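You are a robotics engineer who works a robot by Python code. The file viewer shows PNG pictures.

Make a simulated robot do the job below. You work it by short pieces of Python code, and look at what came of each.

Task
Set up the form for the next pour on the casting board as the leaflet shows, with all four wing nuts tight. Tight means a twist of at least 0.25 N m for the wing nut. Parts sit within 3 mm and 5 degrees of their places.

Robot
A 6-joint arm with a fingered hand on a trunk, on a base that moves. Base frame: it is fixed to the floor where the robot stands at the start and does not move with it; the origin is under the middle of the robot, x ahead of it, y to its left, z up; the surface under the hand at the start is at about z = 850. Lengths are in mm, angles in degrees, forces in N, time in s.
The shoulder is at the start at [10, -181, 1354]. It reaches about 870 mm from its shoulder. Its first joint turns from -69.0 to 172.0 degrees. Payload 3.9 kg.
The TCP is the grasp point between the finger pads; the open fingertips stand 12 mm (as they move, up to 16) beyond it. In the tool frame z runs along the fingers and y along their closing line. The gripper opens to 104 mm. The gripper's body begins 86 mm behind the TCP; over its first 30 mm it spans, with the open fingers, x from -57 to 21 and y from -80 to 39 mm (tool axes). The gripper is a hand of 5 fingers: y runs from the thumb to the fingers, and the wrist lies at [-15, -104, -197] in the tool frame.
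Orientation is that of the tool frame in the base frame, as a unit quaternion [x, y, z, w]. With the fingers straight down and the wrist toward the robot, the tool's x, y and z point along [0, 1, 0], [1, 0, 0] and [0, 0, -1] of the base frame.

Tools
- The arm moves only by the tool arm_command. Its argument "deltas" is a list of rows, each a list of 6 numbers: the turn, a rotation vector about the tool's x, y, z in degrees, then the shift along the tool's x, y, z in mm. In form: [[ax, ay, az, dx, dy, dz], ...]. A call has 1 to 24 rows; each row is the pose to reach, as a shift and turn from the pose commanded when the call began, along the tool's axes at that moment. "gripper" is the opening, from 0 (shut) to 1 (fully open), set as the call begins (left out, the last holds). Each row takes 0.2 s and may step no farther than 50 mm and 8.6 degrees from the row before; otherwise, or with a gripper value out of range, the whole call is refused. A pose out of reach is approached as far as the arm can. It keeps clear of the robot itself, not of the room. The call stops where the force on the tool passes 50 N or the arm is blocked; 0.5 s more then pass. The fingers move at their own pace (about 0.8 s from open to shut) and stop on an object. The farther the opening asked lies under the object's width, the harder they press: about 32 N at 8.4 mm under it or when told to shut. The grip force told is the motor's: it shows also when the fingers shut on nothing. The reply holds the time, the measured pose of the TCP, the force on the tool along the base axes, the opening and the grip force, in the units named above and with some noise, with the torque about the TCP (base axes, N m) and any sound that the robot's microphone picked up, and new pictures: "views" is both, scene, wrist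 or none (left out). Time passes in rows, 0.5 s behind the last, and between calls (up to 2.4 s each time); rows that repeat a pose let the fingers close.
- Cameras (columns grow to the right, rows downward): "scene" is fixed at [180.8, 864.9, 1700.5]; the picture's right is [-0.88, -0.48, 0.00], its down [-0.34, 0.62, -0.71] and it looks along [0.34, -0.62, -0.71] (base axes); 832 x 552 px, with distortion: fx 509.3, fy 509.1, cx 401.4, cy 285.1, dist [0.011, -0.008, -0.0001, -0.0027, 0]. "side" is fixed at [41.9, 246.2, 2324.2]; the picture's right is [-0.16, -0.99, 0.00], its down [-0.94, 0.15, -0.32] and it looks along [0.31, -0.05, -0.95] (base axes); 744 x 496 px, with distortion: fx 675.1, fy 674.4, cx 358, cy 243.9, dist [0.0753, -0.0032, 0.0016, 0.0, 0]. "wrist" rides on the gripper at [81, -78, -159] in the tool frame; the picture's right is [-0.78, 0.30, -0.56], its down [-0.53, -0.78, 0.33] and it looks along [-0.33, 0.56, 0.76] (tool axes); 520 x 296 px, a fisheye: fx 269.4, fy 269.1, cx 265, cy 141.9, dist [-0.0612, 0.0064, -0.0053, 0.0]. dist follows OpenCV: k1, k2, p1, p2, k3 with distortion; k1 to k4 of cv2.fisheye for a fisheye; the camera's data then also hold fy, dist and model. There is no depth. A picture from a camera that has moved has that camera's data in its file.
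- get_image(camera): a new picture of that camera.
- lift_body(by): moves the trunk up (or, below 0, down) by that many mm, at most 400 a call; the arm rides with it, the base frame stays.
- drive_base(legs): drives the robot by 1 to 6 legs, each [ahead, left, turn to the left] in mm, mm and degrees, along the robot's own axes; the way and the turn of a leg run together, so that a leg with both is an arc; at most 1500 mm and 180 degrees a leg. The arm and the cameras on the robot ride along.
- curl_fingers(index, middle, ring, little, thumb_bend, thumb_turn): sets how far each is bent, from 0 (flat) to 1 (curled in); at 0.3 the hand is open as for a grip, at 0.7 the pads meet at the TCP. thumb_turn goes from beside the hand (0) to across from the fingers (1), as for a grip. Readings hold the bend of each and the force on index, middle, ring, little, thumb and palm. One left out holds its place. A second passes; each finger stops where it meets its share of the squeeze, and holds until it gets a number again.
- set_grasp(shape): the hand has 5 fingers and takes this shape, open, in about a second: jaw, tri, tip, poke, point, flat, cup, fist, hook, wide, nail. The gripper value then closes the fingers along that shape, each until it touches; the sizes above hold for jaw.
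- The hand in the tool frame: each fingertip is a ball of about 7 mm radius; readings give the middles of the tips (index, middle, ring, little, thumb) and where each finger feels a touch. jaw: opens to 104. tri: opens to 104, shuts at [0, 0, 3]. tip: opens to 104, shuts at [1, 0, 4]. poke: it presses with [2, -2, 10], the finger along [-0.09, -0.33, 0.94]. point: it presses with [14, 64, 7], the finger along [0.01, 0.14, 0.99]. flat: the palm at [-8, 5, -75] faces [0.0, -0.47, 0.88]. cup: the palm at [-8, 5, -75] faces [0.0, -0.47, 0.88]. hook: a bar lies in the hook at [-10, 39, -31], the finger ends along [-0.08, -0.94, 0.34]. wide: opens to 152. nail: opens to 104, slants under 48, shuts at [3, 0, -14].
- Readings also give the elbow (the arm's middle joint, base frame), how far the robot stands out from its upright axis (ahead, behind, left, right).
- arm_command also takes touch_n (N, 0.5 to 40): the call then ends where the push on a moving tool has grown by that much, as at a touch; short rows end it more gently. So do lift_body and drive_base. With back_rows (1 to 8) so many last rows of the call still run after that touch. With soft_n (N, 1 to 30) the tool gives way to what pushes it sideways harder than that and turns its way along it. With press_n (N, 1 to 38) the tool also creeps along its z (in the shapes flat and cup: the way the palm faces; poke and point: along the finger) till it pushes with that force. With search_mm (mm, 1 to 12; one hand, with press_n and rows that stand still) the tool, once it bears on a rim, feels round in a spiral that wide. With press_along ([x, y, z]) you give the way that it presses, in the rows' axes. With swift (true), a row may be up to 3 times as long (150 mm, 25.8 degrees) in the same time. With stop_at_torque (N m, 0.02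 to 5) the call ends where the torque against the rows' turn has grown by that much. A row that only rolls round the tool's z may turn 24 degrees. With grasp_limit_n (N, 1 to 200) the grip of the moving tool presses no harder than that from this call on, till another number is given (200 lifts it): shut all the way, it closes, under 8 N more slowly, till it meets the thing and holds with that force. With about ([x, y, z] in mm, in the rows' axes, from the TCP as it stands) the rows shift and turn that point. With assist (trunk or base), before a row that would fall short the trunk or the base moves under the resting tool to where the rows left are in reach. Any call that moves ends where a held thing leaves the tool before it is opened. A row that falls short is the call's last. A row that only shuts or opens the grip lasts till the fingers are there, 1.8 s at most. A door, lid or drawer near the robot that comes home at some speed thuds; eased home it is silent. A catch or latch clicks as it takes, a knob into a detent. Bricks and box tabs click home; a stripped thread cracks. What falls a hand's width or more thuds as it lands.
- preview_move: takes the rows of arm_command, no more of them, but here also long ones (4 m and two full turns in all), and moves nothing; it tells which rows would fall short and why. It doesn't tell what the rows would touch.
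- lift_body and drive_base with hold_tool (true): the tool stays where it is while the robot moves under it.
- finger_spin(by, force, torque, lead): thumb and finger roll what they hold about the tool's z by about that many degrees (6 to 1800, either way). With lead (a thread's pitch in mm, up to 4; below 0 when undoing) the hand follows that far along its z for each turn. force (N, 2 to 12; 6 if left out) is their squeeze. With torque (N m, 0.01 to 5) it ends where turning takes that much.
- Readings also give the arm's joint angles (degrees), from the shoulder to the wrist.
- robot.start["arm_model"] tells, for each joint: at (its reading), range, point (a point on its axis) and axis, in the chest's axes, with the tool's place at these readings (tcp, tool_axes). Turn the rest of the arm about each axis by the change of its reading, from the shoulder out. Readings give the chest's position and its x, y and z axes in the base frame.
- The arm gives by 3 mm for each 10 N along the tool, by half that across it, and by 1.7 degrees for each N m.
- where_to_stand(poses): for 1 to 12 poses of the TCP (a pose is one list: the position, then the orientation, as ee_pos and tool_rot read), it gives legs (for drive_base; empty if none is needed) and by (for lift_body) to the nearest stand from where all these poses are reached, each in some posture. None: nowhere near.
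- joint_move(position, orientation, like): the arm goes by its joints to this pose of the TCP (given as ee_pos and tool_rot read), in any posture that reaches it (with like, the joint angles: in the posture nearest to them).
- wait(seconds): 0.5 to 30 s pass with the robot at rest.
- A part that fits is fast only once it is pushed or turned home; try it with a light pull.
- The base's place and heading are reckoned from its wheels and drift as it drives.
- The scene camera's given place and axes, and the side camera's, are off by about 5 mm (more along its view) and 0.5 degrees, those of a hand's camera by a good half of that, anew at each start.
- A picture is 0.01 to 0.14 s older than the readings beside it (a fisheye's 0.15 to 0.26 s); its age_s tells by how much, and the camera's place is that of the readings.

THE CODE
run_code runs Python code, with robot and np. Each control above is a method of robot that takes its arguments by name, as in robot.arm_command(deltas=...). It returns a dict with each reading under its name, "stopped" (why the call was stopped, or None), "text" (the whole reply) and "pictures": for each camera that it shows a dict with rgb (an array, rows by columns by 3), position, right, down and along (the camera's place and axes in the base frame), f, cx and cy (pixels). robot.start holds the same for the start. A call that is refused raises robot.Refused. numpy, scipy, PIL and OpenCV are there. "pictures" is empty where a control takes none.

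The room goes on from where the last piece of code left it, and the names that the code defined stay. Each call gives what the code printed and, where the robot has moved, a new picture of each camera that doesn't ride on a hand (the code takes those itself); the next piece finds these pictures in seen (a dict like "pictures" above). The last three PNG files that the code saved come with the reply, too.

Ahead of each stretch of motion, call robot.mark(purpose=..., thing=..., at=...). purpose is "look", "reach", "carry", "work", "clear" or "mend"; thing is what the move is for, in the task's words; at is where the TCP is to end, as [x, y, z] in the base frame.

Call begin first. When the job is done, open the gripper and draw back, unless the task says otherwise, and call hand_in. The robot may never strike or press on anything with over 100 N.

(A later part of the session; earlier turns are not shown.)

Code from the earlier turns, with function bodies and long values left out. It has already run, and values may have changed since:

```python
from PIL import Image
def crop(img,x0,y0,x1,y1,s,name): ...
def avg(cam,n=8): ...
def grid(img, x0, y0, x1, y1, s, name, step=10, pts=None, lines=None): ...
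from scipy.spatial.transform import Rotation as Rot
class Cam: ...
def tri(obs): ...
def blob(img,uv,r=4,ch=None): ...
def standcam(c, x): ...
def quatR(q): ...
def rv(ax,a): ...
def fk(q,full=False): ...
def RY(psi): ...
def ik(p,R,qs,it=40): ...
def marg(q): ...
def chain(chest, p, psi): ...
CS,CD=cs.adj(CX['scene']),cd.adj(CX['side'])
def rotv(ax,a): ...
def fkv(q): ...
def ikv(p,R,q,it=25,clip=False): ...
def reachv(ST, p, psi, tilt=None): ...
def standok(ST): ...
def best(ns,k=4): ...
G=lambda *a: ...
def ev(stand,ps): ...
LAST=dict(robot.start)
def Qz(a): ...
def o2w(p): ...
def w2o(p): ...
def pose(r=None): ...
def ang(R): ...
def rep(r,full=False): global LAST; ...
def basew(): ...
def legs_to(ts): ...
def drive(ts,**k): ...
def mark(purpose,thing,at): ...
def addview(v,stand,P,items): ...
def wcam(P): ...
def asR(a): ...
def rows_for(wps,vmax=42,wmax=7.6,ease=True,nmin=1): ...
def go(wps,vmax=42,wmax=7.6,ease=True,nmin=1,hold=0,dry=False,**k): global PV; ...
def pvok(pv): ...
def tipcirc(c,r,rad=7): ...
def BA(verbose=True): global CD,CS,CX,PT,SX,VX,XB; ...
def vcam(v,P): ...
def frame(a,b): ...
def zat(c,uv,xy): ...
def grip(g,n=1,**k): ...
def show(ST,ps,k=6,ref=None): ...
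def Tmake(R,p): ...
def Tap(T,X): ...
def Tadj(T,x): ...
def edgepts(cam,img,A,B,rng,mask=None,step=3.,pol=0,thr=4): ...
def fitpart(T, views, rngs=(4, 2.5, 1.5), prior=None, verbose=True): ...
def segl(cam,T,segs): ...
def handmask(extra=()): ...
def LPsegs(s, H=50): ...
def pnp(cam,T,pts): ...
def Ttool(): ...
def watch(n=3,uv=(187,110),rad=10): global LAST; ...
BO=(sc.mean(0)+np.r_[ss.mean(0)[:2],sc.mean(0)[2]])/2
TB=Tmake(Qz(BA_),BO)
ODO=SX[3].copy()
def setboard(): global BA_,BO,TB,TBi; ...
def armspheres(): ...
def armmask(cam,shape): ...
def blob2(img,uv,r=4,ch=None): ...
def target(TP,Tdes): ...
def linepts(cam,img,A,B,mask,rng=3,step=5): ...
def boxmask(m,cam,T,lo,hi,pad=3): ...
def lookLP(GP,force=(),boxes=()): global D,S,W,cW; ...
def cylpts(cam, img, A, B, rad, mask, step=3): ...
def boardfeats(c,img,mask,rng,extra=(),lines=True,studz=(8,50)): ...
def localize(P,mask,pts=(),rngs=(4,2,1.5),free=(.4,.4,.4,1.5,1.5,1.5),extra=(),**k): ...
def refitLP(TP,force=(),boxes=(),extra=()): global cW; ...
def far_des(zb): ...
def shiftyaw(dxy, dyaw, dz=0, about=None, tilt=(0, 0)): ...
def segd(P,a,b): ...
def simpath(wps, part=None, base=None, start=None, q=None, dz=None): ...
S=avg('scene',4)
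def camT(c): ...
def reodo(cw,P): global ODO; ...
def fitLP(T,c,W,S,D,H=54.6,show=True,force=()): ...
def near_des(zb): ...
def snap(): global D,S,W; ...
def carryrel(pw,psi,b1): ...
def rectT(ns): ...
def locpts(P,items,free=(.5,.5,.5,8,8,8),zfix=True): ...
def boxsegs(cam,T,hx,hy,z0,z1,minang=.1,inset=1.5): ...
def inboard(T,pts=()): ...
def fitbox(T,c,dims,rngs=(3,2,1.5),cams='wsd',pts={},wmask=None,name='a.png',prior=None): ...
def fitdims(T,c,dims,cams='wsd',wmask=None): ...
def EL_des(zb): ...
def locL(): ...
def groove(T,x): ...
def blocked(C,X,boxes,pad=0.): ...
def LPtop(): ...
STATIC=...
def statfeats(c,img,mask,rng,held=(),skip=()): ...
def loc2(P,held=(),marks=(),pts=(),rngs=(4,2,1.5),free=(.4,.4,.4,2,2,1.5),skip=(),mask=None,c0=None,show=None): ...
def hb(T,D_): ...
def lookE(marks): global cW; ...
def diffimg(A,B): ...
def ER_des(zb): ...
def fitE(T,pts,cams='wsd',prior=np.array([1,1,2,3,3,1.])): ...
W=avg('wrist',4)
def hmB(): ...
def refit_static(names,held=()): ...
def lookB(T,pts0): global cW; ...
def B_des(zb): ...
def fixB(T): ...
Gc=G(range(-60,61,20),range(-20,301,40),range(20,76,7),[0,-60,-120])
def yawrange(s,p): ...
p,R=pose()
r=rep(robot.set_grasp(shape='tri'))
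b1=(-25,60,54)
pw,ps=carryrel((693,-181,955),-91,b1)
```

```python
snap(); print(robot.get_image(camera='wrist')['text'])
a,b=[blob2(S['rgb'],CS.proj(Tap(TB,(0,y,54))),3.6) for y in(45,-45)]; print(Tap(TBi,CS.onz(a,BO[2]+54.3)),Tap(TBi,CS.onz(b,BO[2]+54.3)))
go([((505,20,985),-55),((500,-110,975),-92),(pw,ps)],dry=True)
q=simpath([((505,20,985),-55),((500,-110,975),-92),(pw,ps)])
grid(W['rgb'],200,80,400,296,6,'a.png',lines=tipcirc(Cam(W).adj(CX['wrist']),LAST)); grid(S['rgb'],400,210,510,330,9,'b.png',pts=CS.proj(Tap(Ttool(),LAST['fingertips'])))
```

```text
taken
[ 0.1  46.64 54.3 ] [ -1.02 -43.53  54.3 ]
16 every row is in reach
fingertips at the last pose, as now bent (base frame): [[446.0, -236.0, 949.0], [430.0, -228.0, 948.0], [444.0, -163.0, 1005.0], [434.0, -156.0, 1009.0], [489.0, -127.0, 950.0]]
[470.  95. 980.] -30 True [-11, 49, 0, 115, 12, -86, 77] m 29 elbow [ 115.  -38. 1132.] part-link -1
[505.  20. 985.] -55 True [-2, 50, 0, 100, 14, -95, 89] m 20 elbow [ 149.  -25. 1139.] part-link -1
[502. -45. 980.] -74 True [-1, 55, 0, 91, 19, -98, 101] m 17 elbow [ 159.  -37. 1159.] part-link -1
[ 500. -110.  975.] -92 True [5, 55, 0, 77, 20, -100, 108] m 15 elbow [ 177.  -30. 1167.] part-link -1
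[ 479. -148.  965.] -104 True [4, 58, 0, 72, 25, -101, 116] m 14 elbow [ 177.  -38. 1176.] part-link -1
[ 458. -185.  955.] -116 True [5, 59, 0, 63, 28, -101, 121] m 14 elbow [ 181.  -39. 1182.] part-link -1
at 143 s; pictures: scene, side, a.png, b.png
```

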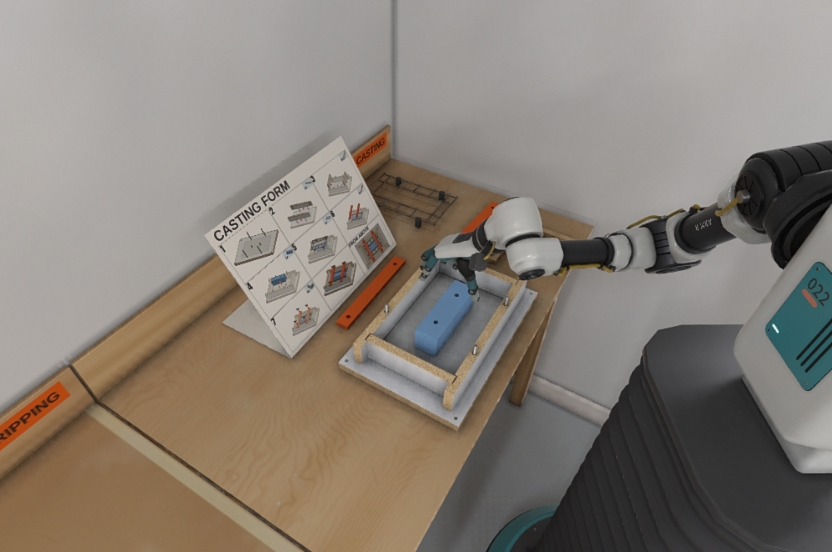

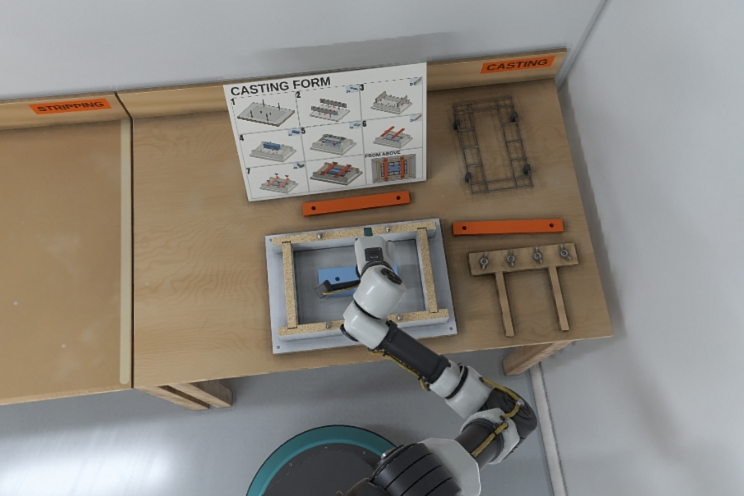

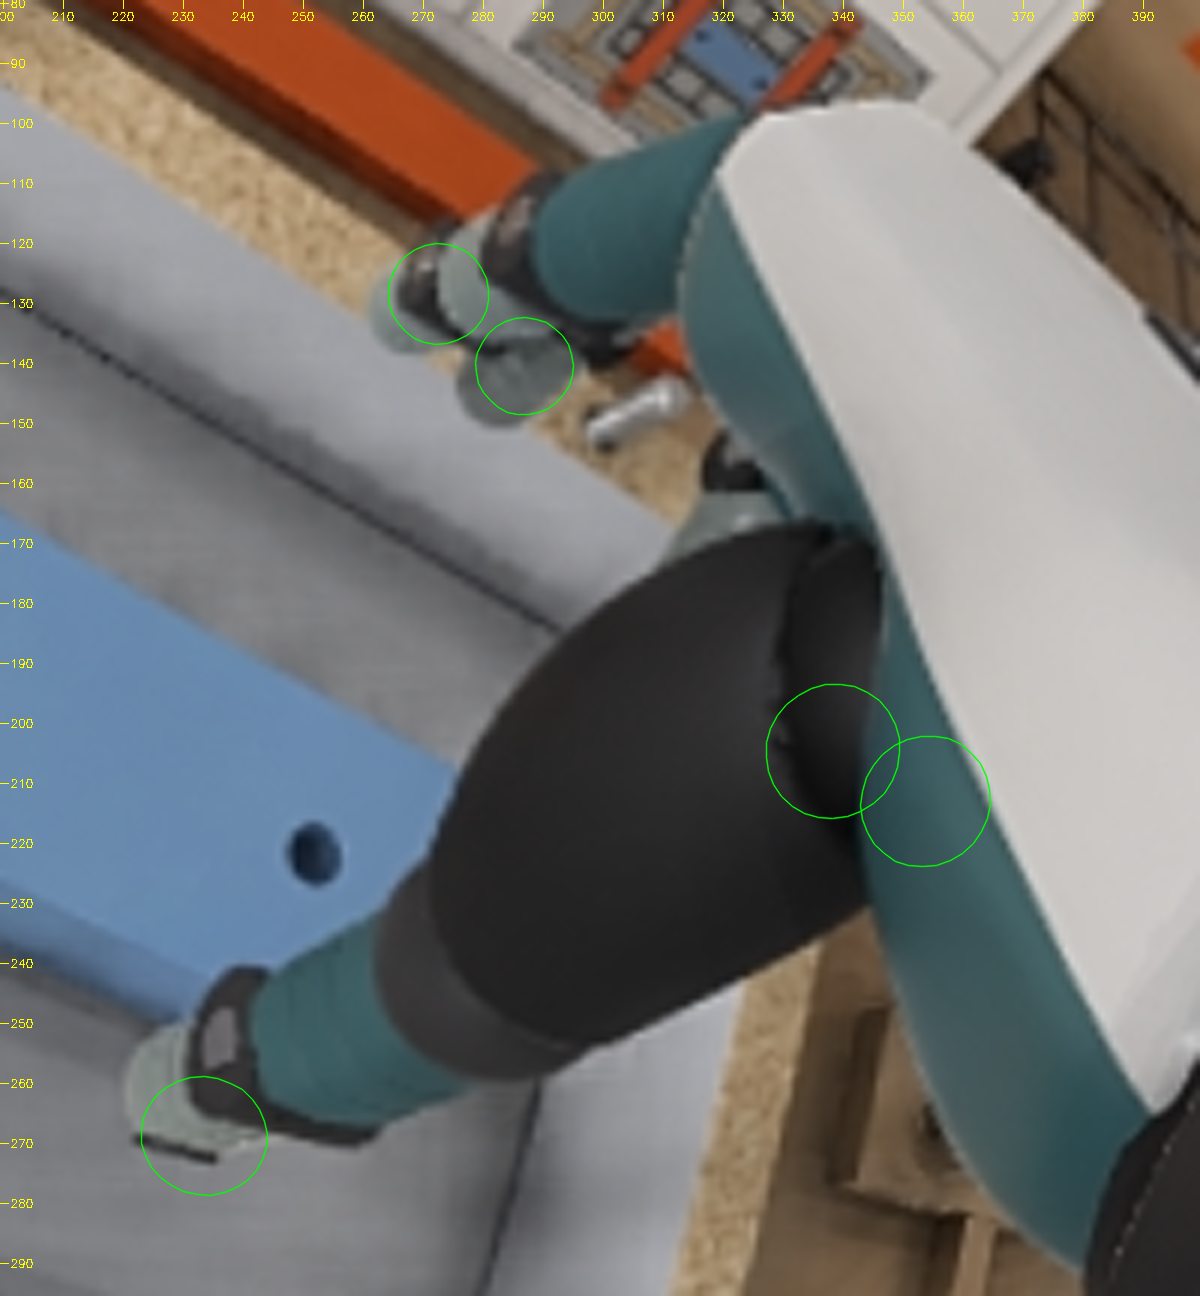

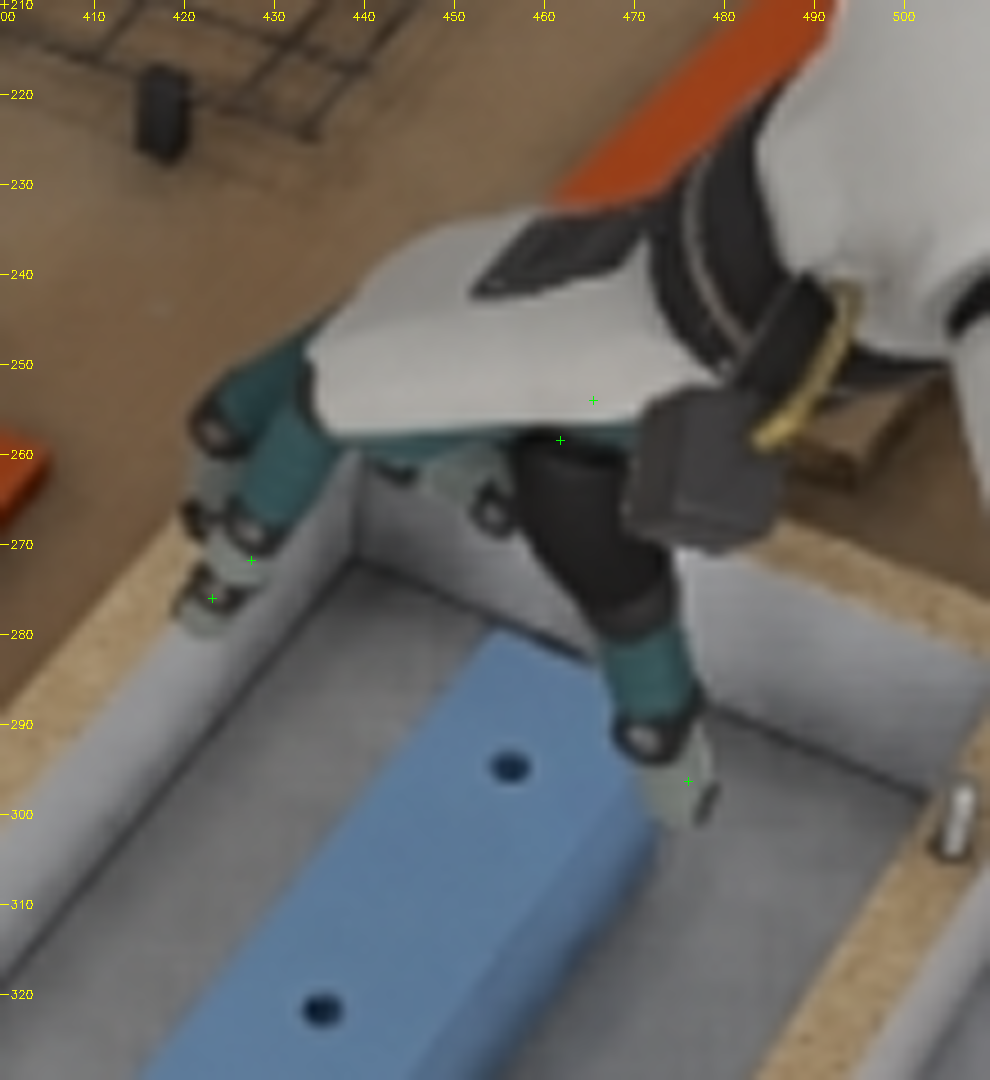

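```python
import inspect
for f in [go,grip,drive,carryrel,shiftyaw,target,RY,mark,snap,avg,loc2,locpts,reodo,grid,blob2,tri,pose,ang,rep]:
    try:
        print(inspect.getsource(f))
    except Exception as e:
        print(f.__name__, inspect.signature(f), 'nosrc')
W,S,D=snap()
print(pose(), basew(), pw, ps, b1)
```

```text
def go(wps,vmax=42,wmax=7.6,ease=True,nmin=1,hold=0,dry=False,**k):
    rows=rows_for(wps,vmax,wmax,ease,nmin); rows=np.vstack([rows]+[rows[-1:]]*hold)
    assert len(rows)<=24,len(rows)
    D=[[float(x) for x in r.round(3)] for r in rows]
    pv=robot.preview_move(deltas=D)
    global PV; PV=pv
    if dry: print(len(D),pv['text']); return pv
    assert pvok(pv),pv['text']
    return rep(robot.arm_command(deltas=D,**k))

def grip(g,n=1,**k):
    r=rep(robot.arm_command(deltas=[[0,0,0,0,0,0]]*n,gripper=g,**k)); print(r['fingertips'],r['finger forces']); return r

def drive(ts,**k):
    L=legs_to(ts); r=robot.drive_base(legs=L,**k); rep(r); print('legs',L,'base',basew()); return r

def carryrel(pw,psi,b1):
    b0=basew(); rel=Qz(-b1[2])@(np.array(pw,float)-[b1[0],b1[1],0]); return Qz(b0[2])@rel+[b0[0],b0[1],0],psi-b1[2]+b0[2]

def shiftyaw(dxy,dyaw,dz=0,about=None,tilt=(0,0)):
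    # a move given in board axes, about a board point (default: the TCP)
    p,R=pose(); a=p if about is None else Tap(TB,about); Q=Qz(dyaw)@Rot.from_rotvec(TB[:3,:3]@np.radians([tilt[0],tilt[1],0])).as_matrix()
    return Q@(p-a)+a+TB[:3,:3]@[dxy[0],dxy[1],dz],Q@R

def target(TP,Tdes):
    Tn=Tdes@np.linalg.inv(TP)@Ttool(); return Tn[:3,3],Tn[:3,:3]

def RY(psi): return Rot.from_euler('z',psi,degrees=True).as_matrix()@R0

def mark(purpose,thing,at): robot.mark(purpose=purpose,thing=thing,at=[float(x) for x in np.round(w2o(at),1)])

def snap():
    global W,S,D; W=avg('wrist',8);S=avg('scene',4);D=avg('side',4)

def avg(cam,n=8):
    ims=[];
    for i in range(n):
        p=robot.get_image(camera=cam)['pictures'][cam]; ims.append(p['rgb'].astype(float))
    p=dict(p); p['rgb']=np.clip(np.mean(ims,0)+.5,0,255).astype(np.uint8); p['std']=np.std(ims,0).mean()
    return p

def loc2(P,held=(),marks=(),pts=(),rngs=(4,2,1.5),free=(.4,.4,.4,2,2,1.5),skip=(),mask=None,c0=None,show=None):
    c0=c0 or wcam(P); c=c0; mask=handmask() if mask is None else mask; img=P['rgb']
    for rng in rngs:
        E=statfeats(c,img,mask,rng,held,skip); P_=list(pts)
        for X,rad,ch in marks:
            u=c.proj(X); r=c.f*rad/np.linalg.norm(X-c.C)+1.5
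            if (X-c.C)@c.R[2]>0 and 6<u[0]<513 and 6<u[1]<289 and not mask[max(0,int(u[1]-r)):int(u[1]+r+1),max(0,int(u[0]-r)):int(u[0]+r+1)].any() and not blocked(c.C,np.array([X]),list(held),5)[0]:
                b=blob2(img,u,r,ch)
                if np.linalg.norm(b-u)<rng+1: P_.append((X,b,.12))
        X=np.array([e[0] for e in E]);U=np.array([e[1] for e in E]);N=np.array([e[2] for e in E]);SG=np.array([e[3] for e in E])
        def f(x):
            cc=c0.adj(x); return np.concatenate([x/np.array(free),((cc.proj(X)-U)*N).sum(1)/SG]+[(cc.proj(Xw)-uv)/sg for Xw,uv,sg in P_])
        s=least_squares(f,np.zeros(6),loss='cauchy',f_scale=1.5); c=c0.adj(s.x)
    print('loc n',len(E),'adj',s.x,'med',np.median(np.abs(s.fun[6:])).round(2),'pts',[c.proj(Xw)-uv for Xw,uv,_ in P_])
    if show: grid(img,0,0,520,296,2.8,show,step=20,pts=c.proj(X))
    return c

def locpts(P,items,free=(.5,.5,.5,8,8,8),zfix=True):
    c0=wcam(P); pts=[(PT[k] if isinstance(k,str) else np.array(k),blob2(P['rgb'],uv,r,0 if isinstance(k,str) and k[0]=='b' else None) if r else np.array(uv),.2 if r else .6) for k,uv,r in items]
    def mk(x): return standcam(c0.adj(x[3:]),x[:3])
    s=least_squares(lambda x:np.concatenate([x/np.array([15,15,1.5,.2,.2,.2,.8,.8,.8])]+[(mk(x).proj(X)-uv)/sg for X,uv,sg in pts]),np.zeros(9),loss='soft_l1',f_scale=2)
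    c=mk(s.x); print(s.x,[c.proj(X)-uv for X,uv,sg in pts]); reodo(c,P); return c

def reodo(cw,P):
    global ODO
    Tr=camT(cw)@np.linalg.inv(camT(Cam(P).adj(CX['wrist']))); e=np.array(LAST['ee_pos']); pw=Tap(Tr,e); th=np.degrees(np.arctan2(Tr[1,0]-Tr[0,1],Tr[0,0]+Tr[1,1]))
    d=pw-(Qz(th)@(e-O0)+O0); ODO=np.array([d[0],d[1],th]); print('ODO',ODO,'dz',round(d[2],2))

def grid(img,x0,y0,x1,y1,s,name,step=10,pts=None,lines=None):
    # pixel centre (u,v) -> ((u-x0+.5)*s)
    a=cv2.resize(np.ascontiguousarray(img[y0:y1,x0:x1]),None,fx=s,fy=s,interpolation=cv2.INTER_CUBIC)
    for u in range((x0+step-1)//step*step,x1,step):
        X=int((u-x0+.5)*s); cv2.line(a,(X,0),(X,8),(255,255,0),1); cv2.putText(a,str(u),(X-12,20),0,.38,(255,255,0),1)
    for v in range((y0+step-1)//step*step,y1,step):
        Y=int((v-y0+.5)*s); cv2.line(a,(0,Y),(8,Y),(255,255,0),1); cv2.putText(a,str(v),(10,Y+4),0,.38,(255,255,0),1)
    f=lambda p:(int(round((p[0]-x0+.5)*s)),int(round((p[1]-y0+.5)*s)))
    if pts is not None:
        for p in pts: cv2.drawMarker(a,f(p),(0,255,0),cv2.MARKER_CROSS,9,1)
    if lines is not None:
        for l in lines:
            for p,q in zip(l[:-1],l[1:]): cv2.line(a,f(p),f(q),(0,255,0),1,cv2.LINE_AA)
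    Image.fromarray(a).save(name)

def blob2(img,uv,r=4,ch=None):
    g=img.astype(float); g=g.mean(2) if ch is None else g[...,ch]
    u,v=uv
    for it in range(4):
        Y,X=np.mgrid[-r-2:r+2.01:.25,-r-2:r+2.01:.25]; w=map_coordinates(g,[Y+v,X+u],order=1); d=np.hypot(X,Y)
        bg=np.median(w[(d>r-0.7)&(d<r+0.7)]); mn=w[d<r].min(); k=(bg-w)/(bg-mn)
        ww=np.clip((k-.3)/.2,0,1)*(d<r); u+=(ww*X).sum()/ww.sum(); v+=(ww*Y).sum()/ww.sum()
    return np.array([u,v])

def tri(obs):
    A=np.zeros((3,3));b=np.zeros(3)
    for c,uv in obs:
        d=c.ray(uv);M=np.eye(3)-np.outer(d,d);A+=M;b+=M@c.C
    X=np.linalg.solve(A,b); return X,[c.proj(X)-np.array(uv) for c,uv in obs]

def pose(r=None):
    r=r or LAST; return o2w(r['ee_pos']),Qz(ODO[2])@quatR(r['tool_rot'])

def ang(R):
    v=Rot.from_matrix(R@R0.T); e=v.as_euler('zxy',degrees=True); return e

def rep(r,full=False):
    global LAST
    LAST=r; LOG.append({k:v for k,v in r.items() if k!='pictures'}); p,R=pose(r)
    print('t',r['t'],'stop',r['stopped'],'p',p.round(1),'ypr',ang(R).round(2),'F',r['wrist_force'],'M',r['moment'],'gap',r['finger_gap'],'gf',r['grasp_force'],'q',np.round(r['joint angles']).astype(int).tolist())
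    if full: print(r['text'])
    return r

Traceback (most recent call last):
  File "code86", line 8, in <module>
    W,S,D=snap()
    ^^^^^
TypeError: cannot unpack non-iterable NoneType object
at 143 s; pictures: none, as the robot has not moved
```

```python
print(pose(), basew(), pw, ps, b1, ODO)
print(LAST['text'])
Image.fromarray(S['rgb']).resize((1664,1104),Image.BICUBIC).save('s.png')
Image.fromarray(D['rgb']).resize((1488,992),Image.BICUBIC).save('d.png')
Image.fromarray(W['rgb']).resize((1560,888),Image.BICUBIC).save('w.png')
```

```text
(array([435.74, 169.49, 974.  ]), array([[ 0.08,  1.  ,  0.01],
       [ 1.  , -0.08, -0.  ],
       [ 0.  ,  0.01, -1.  ]])) [-90.82 337.06  28.97] [ 457.78 -185.1   955.  ] -116.03083471991005 (-25, 60, 54) [-6.37 -4.89 -0.43]
t: 142.7
ee_pos: [442.3, 174.7, 974.0]
tool_rot: [0.732, 0.681, 0.002, 0.002]
wrist_force: [-1.0, 0.0, 0.1]
moment: [0.01, -0.04, 0.02]
finger_gap: 102.9
grasp_force: 0.1
shape: tri
bend: [0.3, 0.31, 0.94, 0.93, 0.3, 0.97]
finger forces: [0.0, 0.1, 0.1, 0.0, 0.0, 0.0]
fingertips: [[8.6, 58.2, 2.9], [-8.9, 58.1, 4.8], [-25.5, -7.1, -53.1], [-37.2, -8.6, -56.8], [0.0, -59.0, 2.5]]
joint angles: [-12.0, 37.9, 0.0, 122.3, 8.5, -80.6, 52.2]
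elbow: [89.3, -2.8, 1092.4]
trunk travel left (down, up): [-458.0, -1.0]
robot x, y, heading: [-85.5, 338.3, 29.4]
stands out: [445.0, 323.0, 284.0, 468.0]
chest position: [-112.3, 320.0, 1353.8]
chest axes: [[0.8702, 0.4927, 0.0002], [-0.4927, 0.8702, 0.0033], [0.0014, -0.0029, 1.0]]
at 143 s; pictures: s.png, d.png, w.png
```

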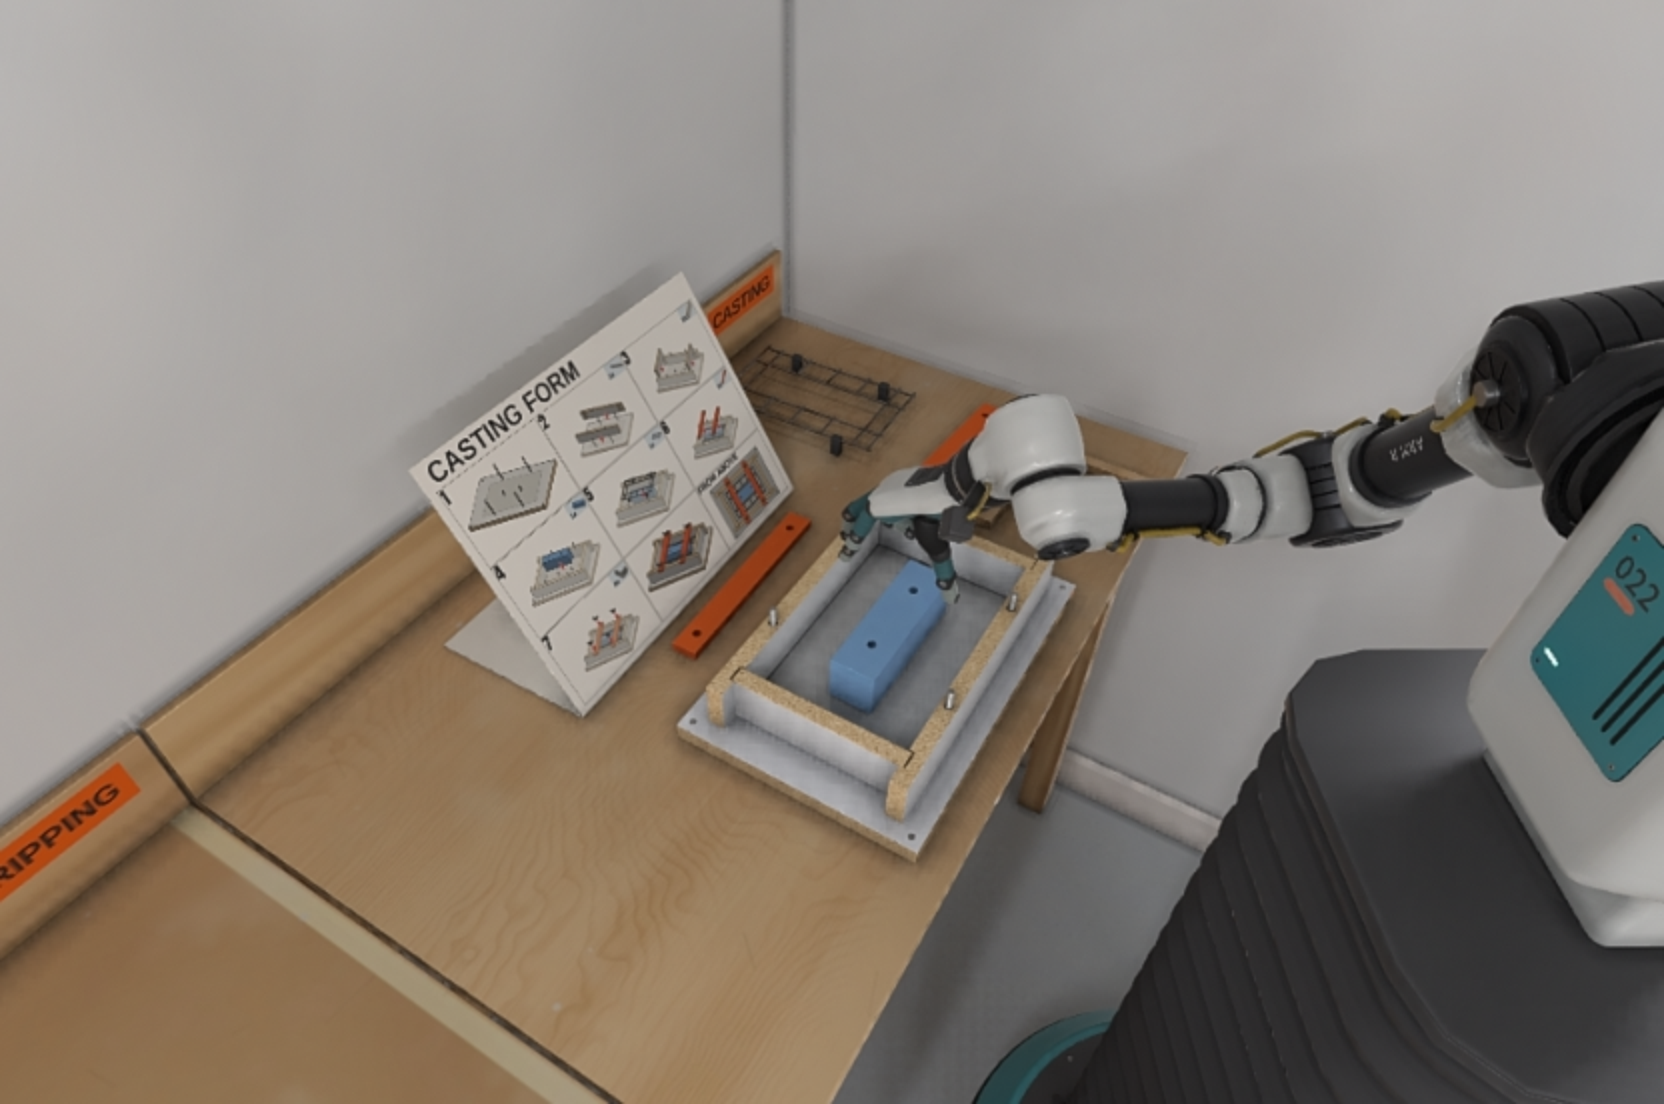

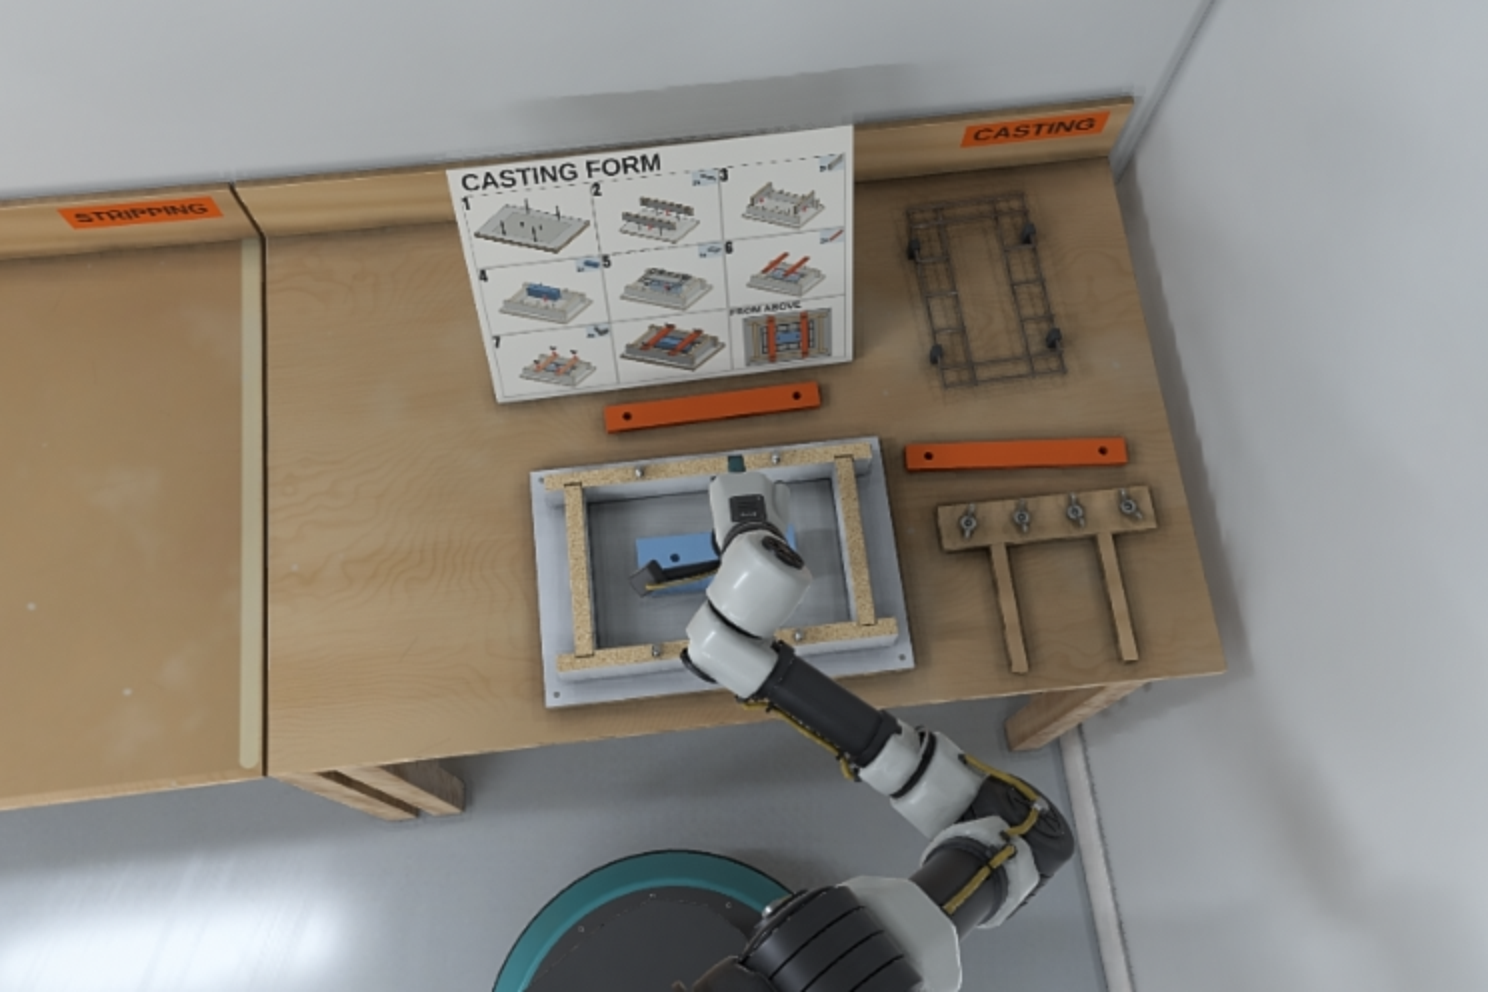

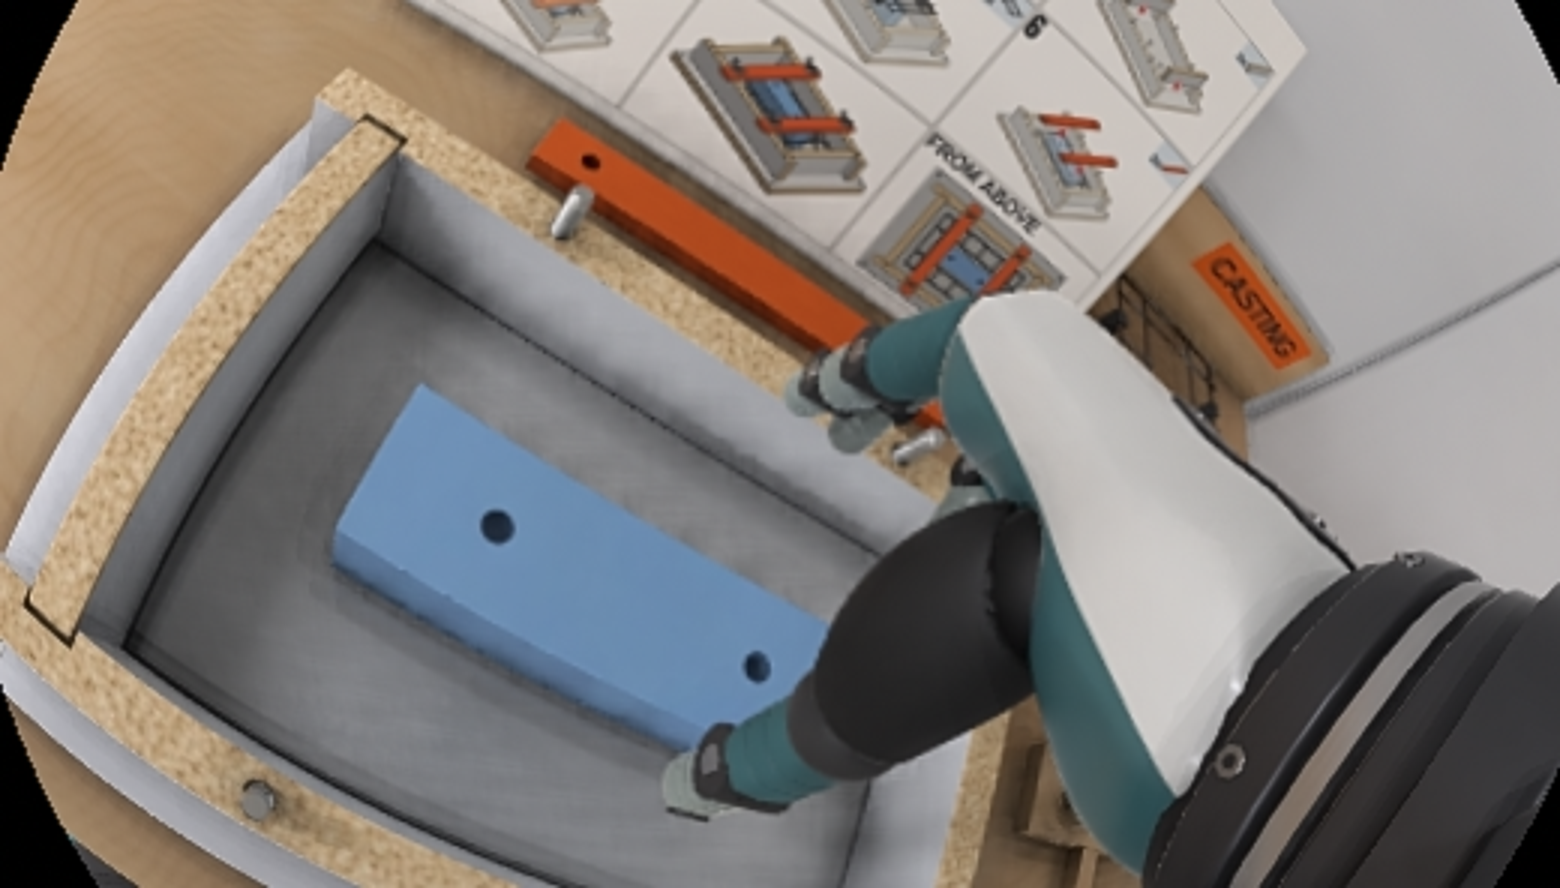

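```python
print({k:(v if not isinstance(v,(tuple,list)) else v) for k,v in STATIC.items()} if isinstance(STATIC,dict) else STATIC)
S8=avg('scene',16)
Tt=Ttool(); tips=np.array(LAST['fingertips'])
Xw=np.array([Tap(Tt,t) for t in tips])
cand=np.array([Tap(Tt,t) for t in [(-26,21,-27),(-26,-3,-37),(-26,35,-72)]])
grid(S8['rgb'],410,225,500,310,12,'a.png',pts=np.vstack([CS.proj(Xw),CS.proj(cand)]))
cw=wcam(W)
grid(W['rgb'],240,90,400,280,6,'b.png',pts=np.vstack([cw.proj(Xw),cw.proj(cand)]))
print(CS.proj(Xw),CS.proj(cand),cw.proj(Xw),cw.proj(cand))
grid(S8['rgb'],355,160,470,240,10,'c.png')
```

```text
{'board': (array([[  1.  ,   0.05,   0.  , 432.3 ],
       [ -0.05,   1.  ,  -0.  , 185.46],
       [ -0.  ,   0.  ,   1.  , 865.73],
       [  0.  ,   0.  ,   0.  ,   1.  ]]), (-135, -200.4, -19), (135, 200.4, 0)), 'near': (array([[ -0.05,   1.  ,   0.  , 332.84],
       [ -1.  ,  -0.05,  -0.  , 191.12],
       [ -0.  ,  -0.  ,   1.  , 920.04],
       [  0.  ,   0.  ,   0.  ,   1.  ]]), (-180, -9, -55), (180, 9, 0)), 'far': (array([[  0.05,  -1.  ,  -0.  , 532.24],
       [  1.  ,   0.05,   0.  , 179.66],
       [ -0.  ,  -0.  ,   1.  , 920.23],
       [  0.  ,   0.  ,   0.  ,   1.  ]]), (-180, -9, -55), (180, 9, 0)), 'EL': (array([[  1.  ,   0.06,  -0.  , 440.59],
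       [ -0.06,   1.  ,  -0.  , 335.78],
       [  0.  ,   0.  ,   1.  , 919.72],
       [  0.  ,   0.  ,   0.  ,   1.  ]]), (-94.7, -8.9, -53.9), (94.7, 8.9, 0)), 'ER': (array([[  1.  ,   0.06,  -0.  , 424.67],
       [ -0.06,   1.  ,   0.  ,  36.49],
       [  0.  ,  -0.  ,   1.  , 919.73],
       [  0.  ,   0.  ,   0.  ,   1.  ]]), (-94.7, -8.9, -53.9), (94.7, 8.9, 0)), 'block': (array([[ -0.06,   1.  ,  -0.  , 431.65],
       [ -1.  ,  -0.06,   0.  , 186.8 ],
       [  0.  ,   0.  ,   1.  , 921.83],
       [  0.  ,   0.  ,   0.  ,   1.  ]]), (-85, -25, -54), (85, 25, 0))}
[[423.08 275.9 ]
 [427.44 271.73]
 [461.68 258.36]
 [465.34 253.97]
 [475.9  296.24]] [[448.28 262.59]
 [459.18 263.45]
 [443.96 243.1 ]] [[272.5  128.42]
 [286.83 140.48]
 [338.28 204.68]
 [353.71 213.  ]
 [233.41 268.78]] [[318.39 177.25]
 [321.77 203.91]
 [368.84 141.44]]
at 143 s; pictures: a.png, b.png, c.png
```

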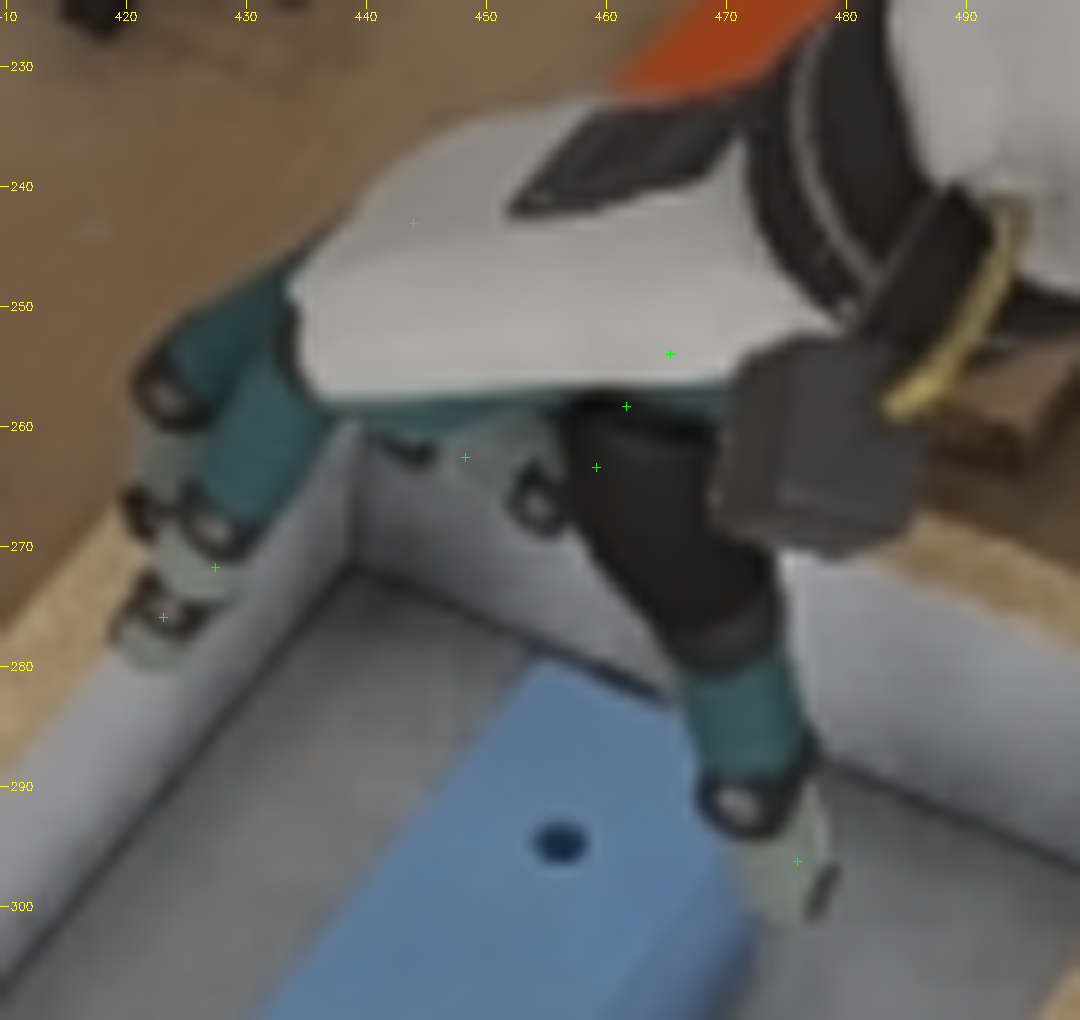

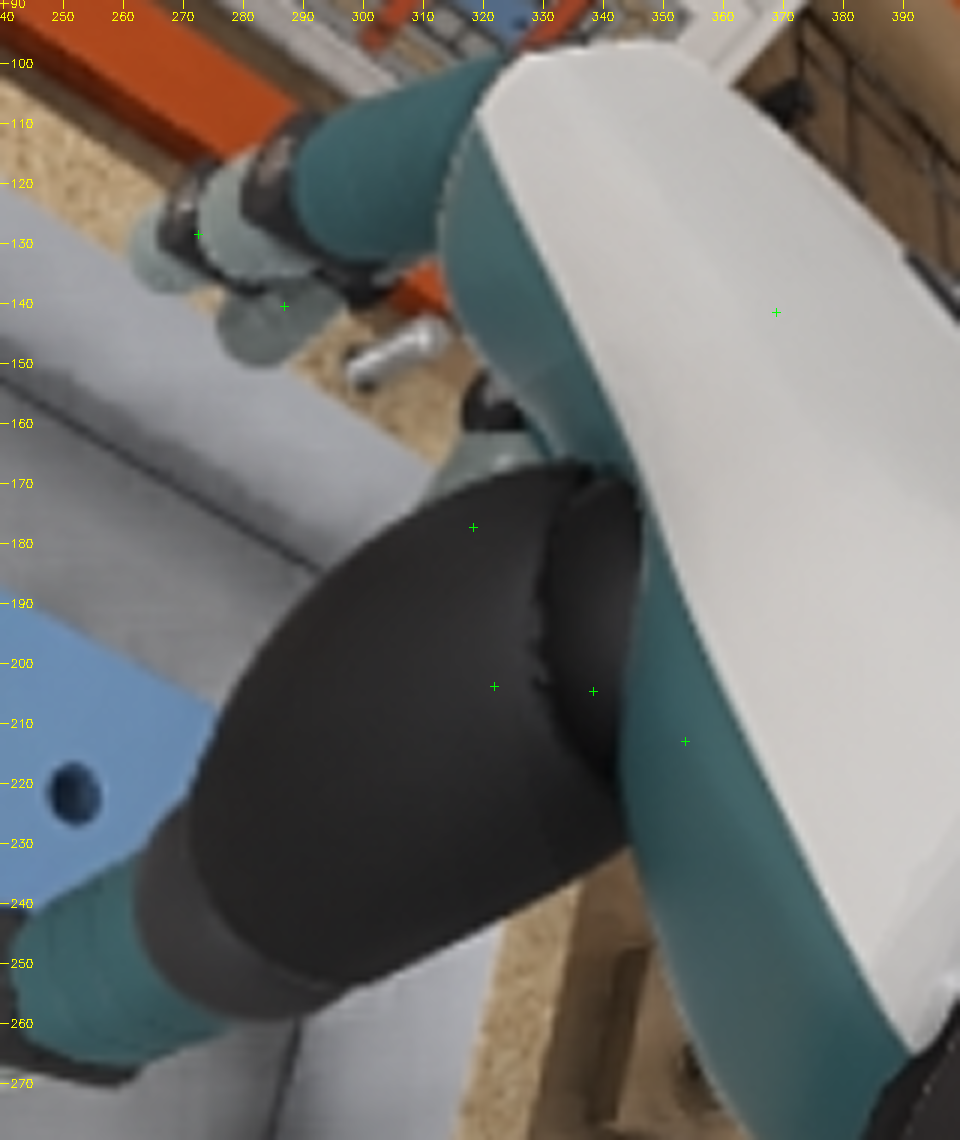

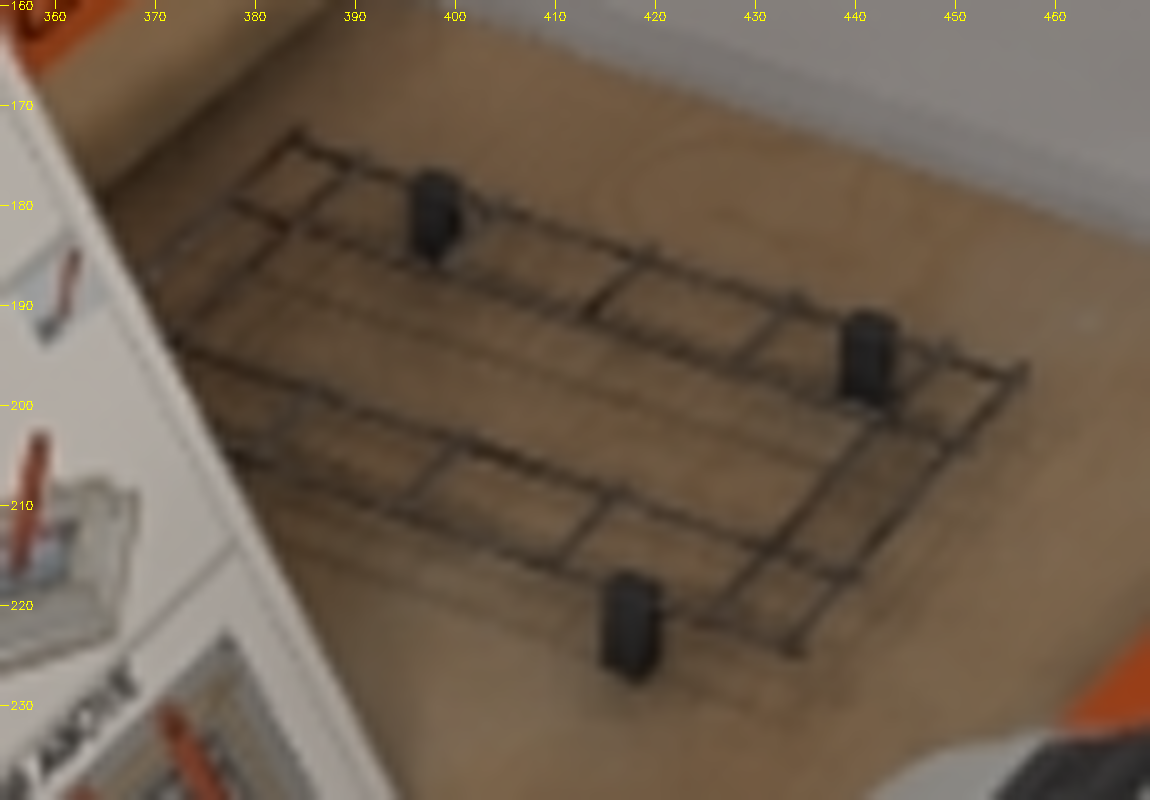

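```python
Ti=np.linalg.inv(Tt)
def onx(c,uv,x):
    o=Tap(Ti,c.C); d=Ti[:3,:3]@c.ray(uv); return o+d*(x-o[0])/d[0]
for nm,c,uv,x in [('ringDIP s',CS,(454,266.5),-19),('ringPIP s',CS,(443.5,260),-19),('ringPIP w',cw,(323,157),-19),('idxPIP s',CS,(427.5,268),17),('idxDIP s',CS,(423.5,275),16),('idxPIP w',cw,(286.5,116),17),('idxDIP w',cw,(270,124),16),('midPIP s',CS,(423,257),-1),('midDIP s',CS,(421.5,267),-1),('idx tip s',CS,(422,277.5),8.6),('idx tip w',cw,(268,131),8.6),('mid tip w',cw,(283,143),-8.9),('th tip s',CS,(475,297.5),0)]:
    print(nm,onx(c,uv,x).round(1))
```

```text
ringDIP s [-19.    4.3 -30.3]
ringPIP s [-19.   28.9 -35.3]
ringPIP w [-19.   31.7 -35.9]
idxPIP s [ 17.   44.8 -32.9]
idxDIP s [16.  53.3 -8.2]
idxPIP w [ 17.   46.7 -31. ]
idxDIP w [16.  52.9 -6.1]
midPIP s [ -1.   66.4 -38. ]
midDIP s [-1.  68.5 -9.3]
idx tip s [ 8.6 60.5  8.7]
idx tip w [ 8.6 58.8  9.9]
mid tip w [-8.9 57.6 10.1]
th tip s [  0.  -57.6   7. ]
at 143 s; pictures: none, as the robot has not moved
```

```python
def RT(psi,th): return RY(psi)@Rot.from_euler('y',-th,degrees=True).as_matrix()
def show2(ST,ps,k=6,ref=None):
    ST=ST[standok(ST)]; ms=[];qs=[]
    for p,psi,tl in ps:
        m,q=reachv(ST,p,psi,tl); m[q[:,5]>0]=-99; m=np.minimum(m,np.minimum(85-q[:,1],-q[:,5]-15)); ms.append(m);qs.append(q)
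    m=np.min(ms,0); sc=m.copy()
    if ref is not None: sc=np.minimum(m,ref[1])-(np.hypot(ST[:,0]-ref[0][0],ST[:,1]-ref[0][1])+4*np.abs(ST[:,2]-ref[0][2])+2*np.abs(ST[:,3]-ref[0][3]))/100
    for j in np.argsort(-sc)[:k]: print(ST[j],int(m[j]),[q[j].round(0).astype(int).tolist() for q in qs])
tl=np.array([0,-15,0.])
P_=[((696,-181,876),-91,tl),((696,-181,950),-91,tl),((431,165,895),-3,tl),((431,165,975),-3,tl)]
show2(np.array([[-25,60,54,0.]]),P_)
show2(G(range(-100,101,20),range(-20,161,20),range(10,71,6),[0,-50,-100]),P_,8)
```

```text
[-25.  60.  54.   0.] -99 [[32, 44, 0, 25, 6, -92, 96], [49, 48, 0, 10, -5, -90, 95], [-1, -5, 0, 103, -43, -90, 47], [4, -6, 0, 113, -45, -101, 36]]
[ 20. 100.  58.   0.] 12 [[8, 54, 0, 39, 28, -94, 106], [-16, 71, 0, 63, 56, -100, 119], [-14, -5, 0, 115, -44, -91, 49], [-8, -6, 0, 126, -46, -103, 38]]
[20. 80. 58.  0.] 11 [[9, 53, 0, 41, 27, -96, 108], [-11, 68, 0, 64, 52, -103, 120], [-11, -8, 0, 112, -46, -91, 49], [-5, -9, 0, 123, -49, -102, 37]]
[ 20. 120.  58.   0.] 11 [[8, 55, 0, 36, 29, -91, 104], [-20, 74, 0, 62, 60, -96, 119], [-17, -3, 0, 118, -41, -91, 50], [-11, -3, 0, 129, -43, -104, 39]]
[20.  0. 64.  0.] 9 [[1, 55, 0, 51, 36, -102, 119], [-20, 74, 0, 71, 65, -102, 132], [-2, -8, 0, 104, -47, -95, 54], [3, -9, 0, 114, -51, -105, 43]]
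[20. 60. 58.  0.] 8 [[11, 52, 0, 42, 25, -98, 109], [-6, 66, 0, 64, 47, -107, 119], [-8, -9, 0, 109, -48, -90, 49], [-2, -11, 0, 120, -51, -101, 37]]
[ 0. 20. 64.  0.] 7 [[14, 53, 0, 34, 26, -96, 109], [-10, 69, 0, 61, 54, -104, 122], [-4, -3, 0, 106, -42, -96, 55], [1, -3, 0, 116, -45, -108, 44]]
[ 0.  0. 64.  0.] 7 [[16, 52, 0, 34, 24, -97, 109], [-4, 65, 0, 60, 48, -108, 121], [-1, -4, 0, 102, -44, -96, 55], [4, -5, 0, 112, -46, -107, 44]]
[ 20. -20.  64.   0.] 6 [[5, 53, 0, 51, 33, -104, 119], [-12, 69, 0, 70, 57, -108, 130], [1, -9, 0, 100, -48, -95, 55], [6, -10, 0, 110, -52, -105, 43]]
at 143 s; pictures: none, as the robot has not moved
```

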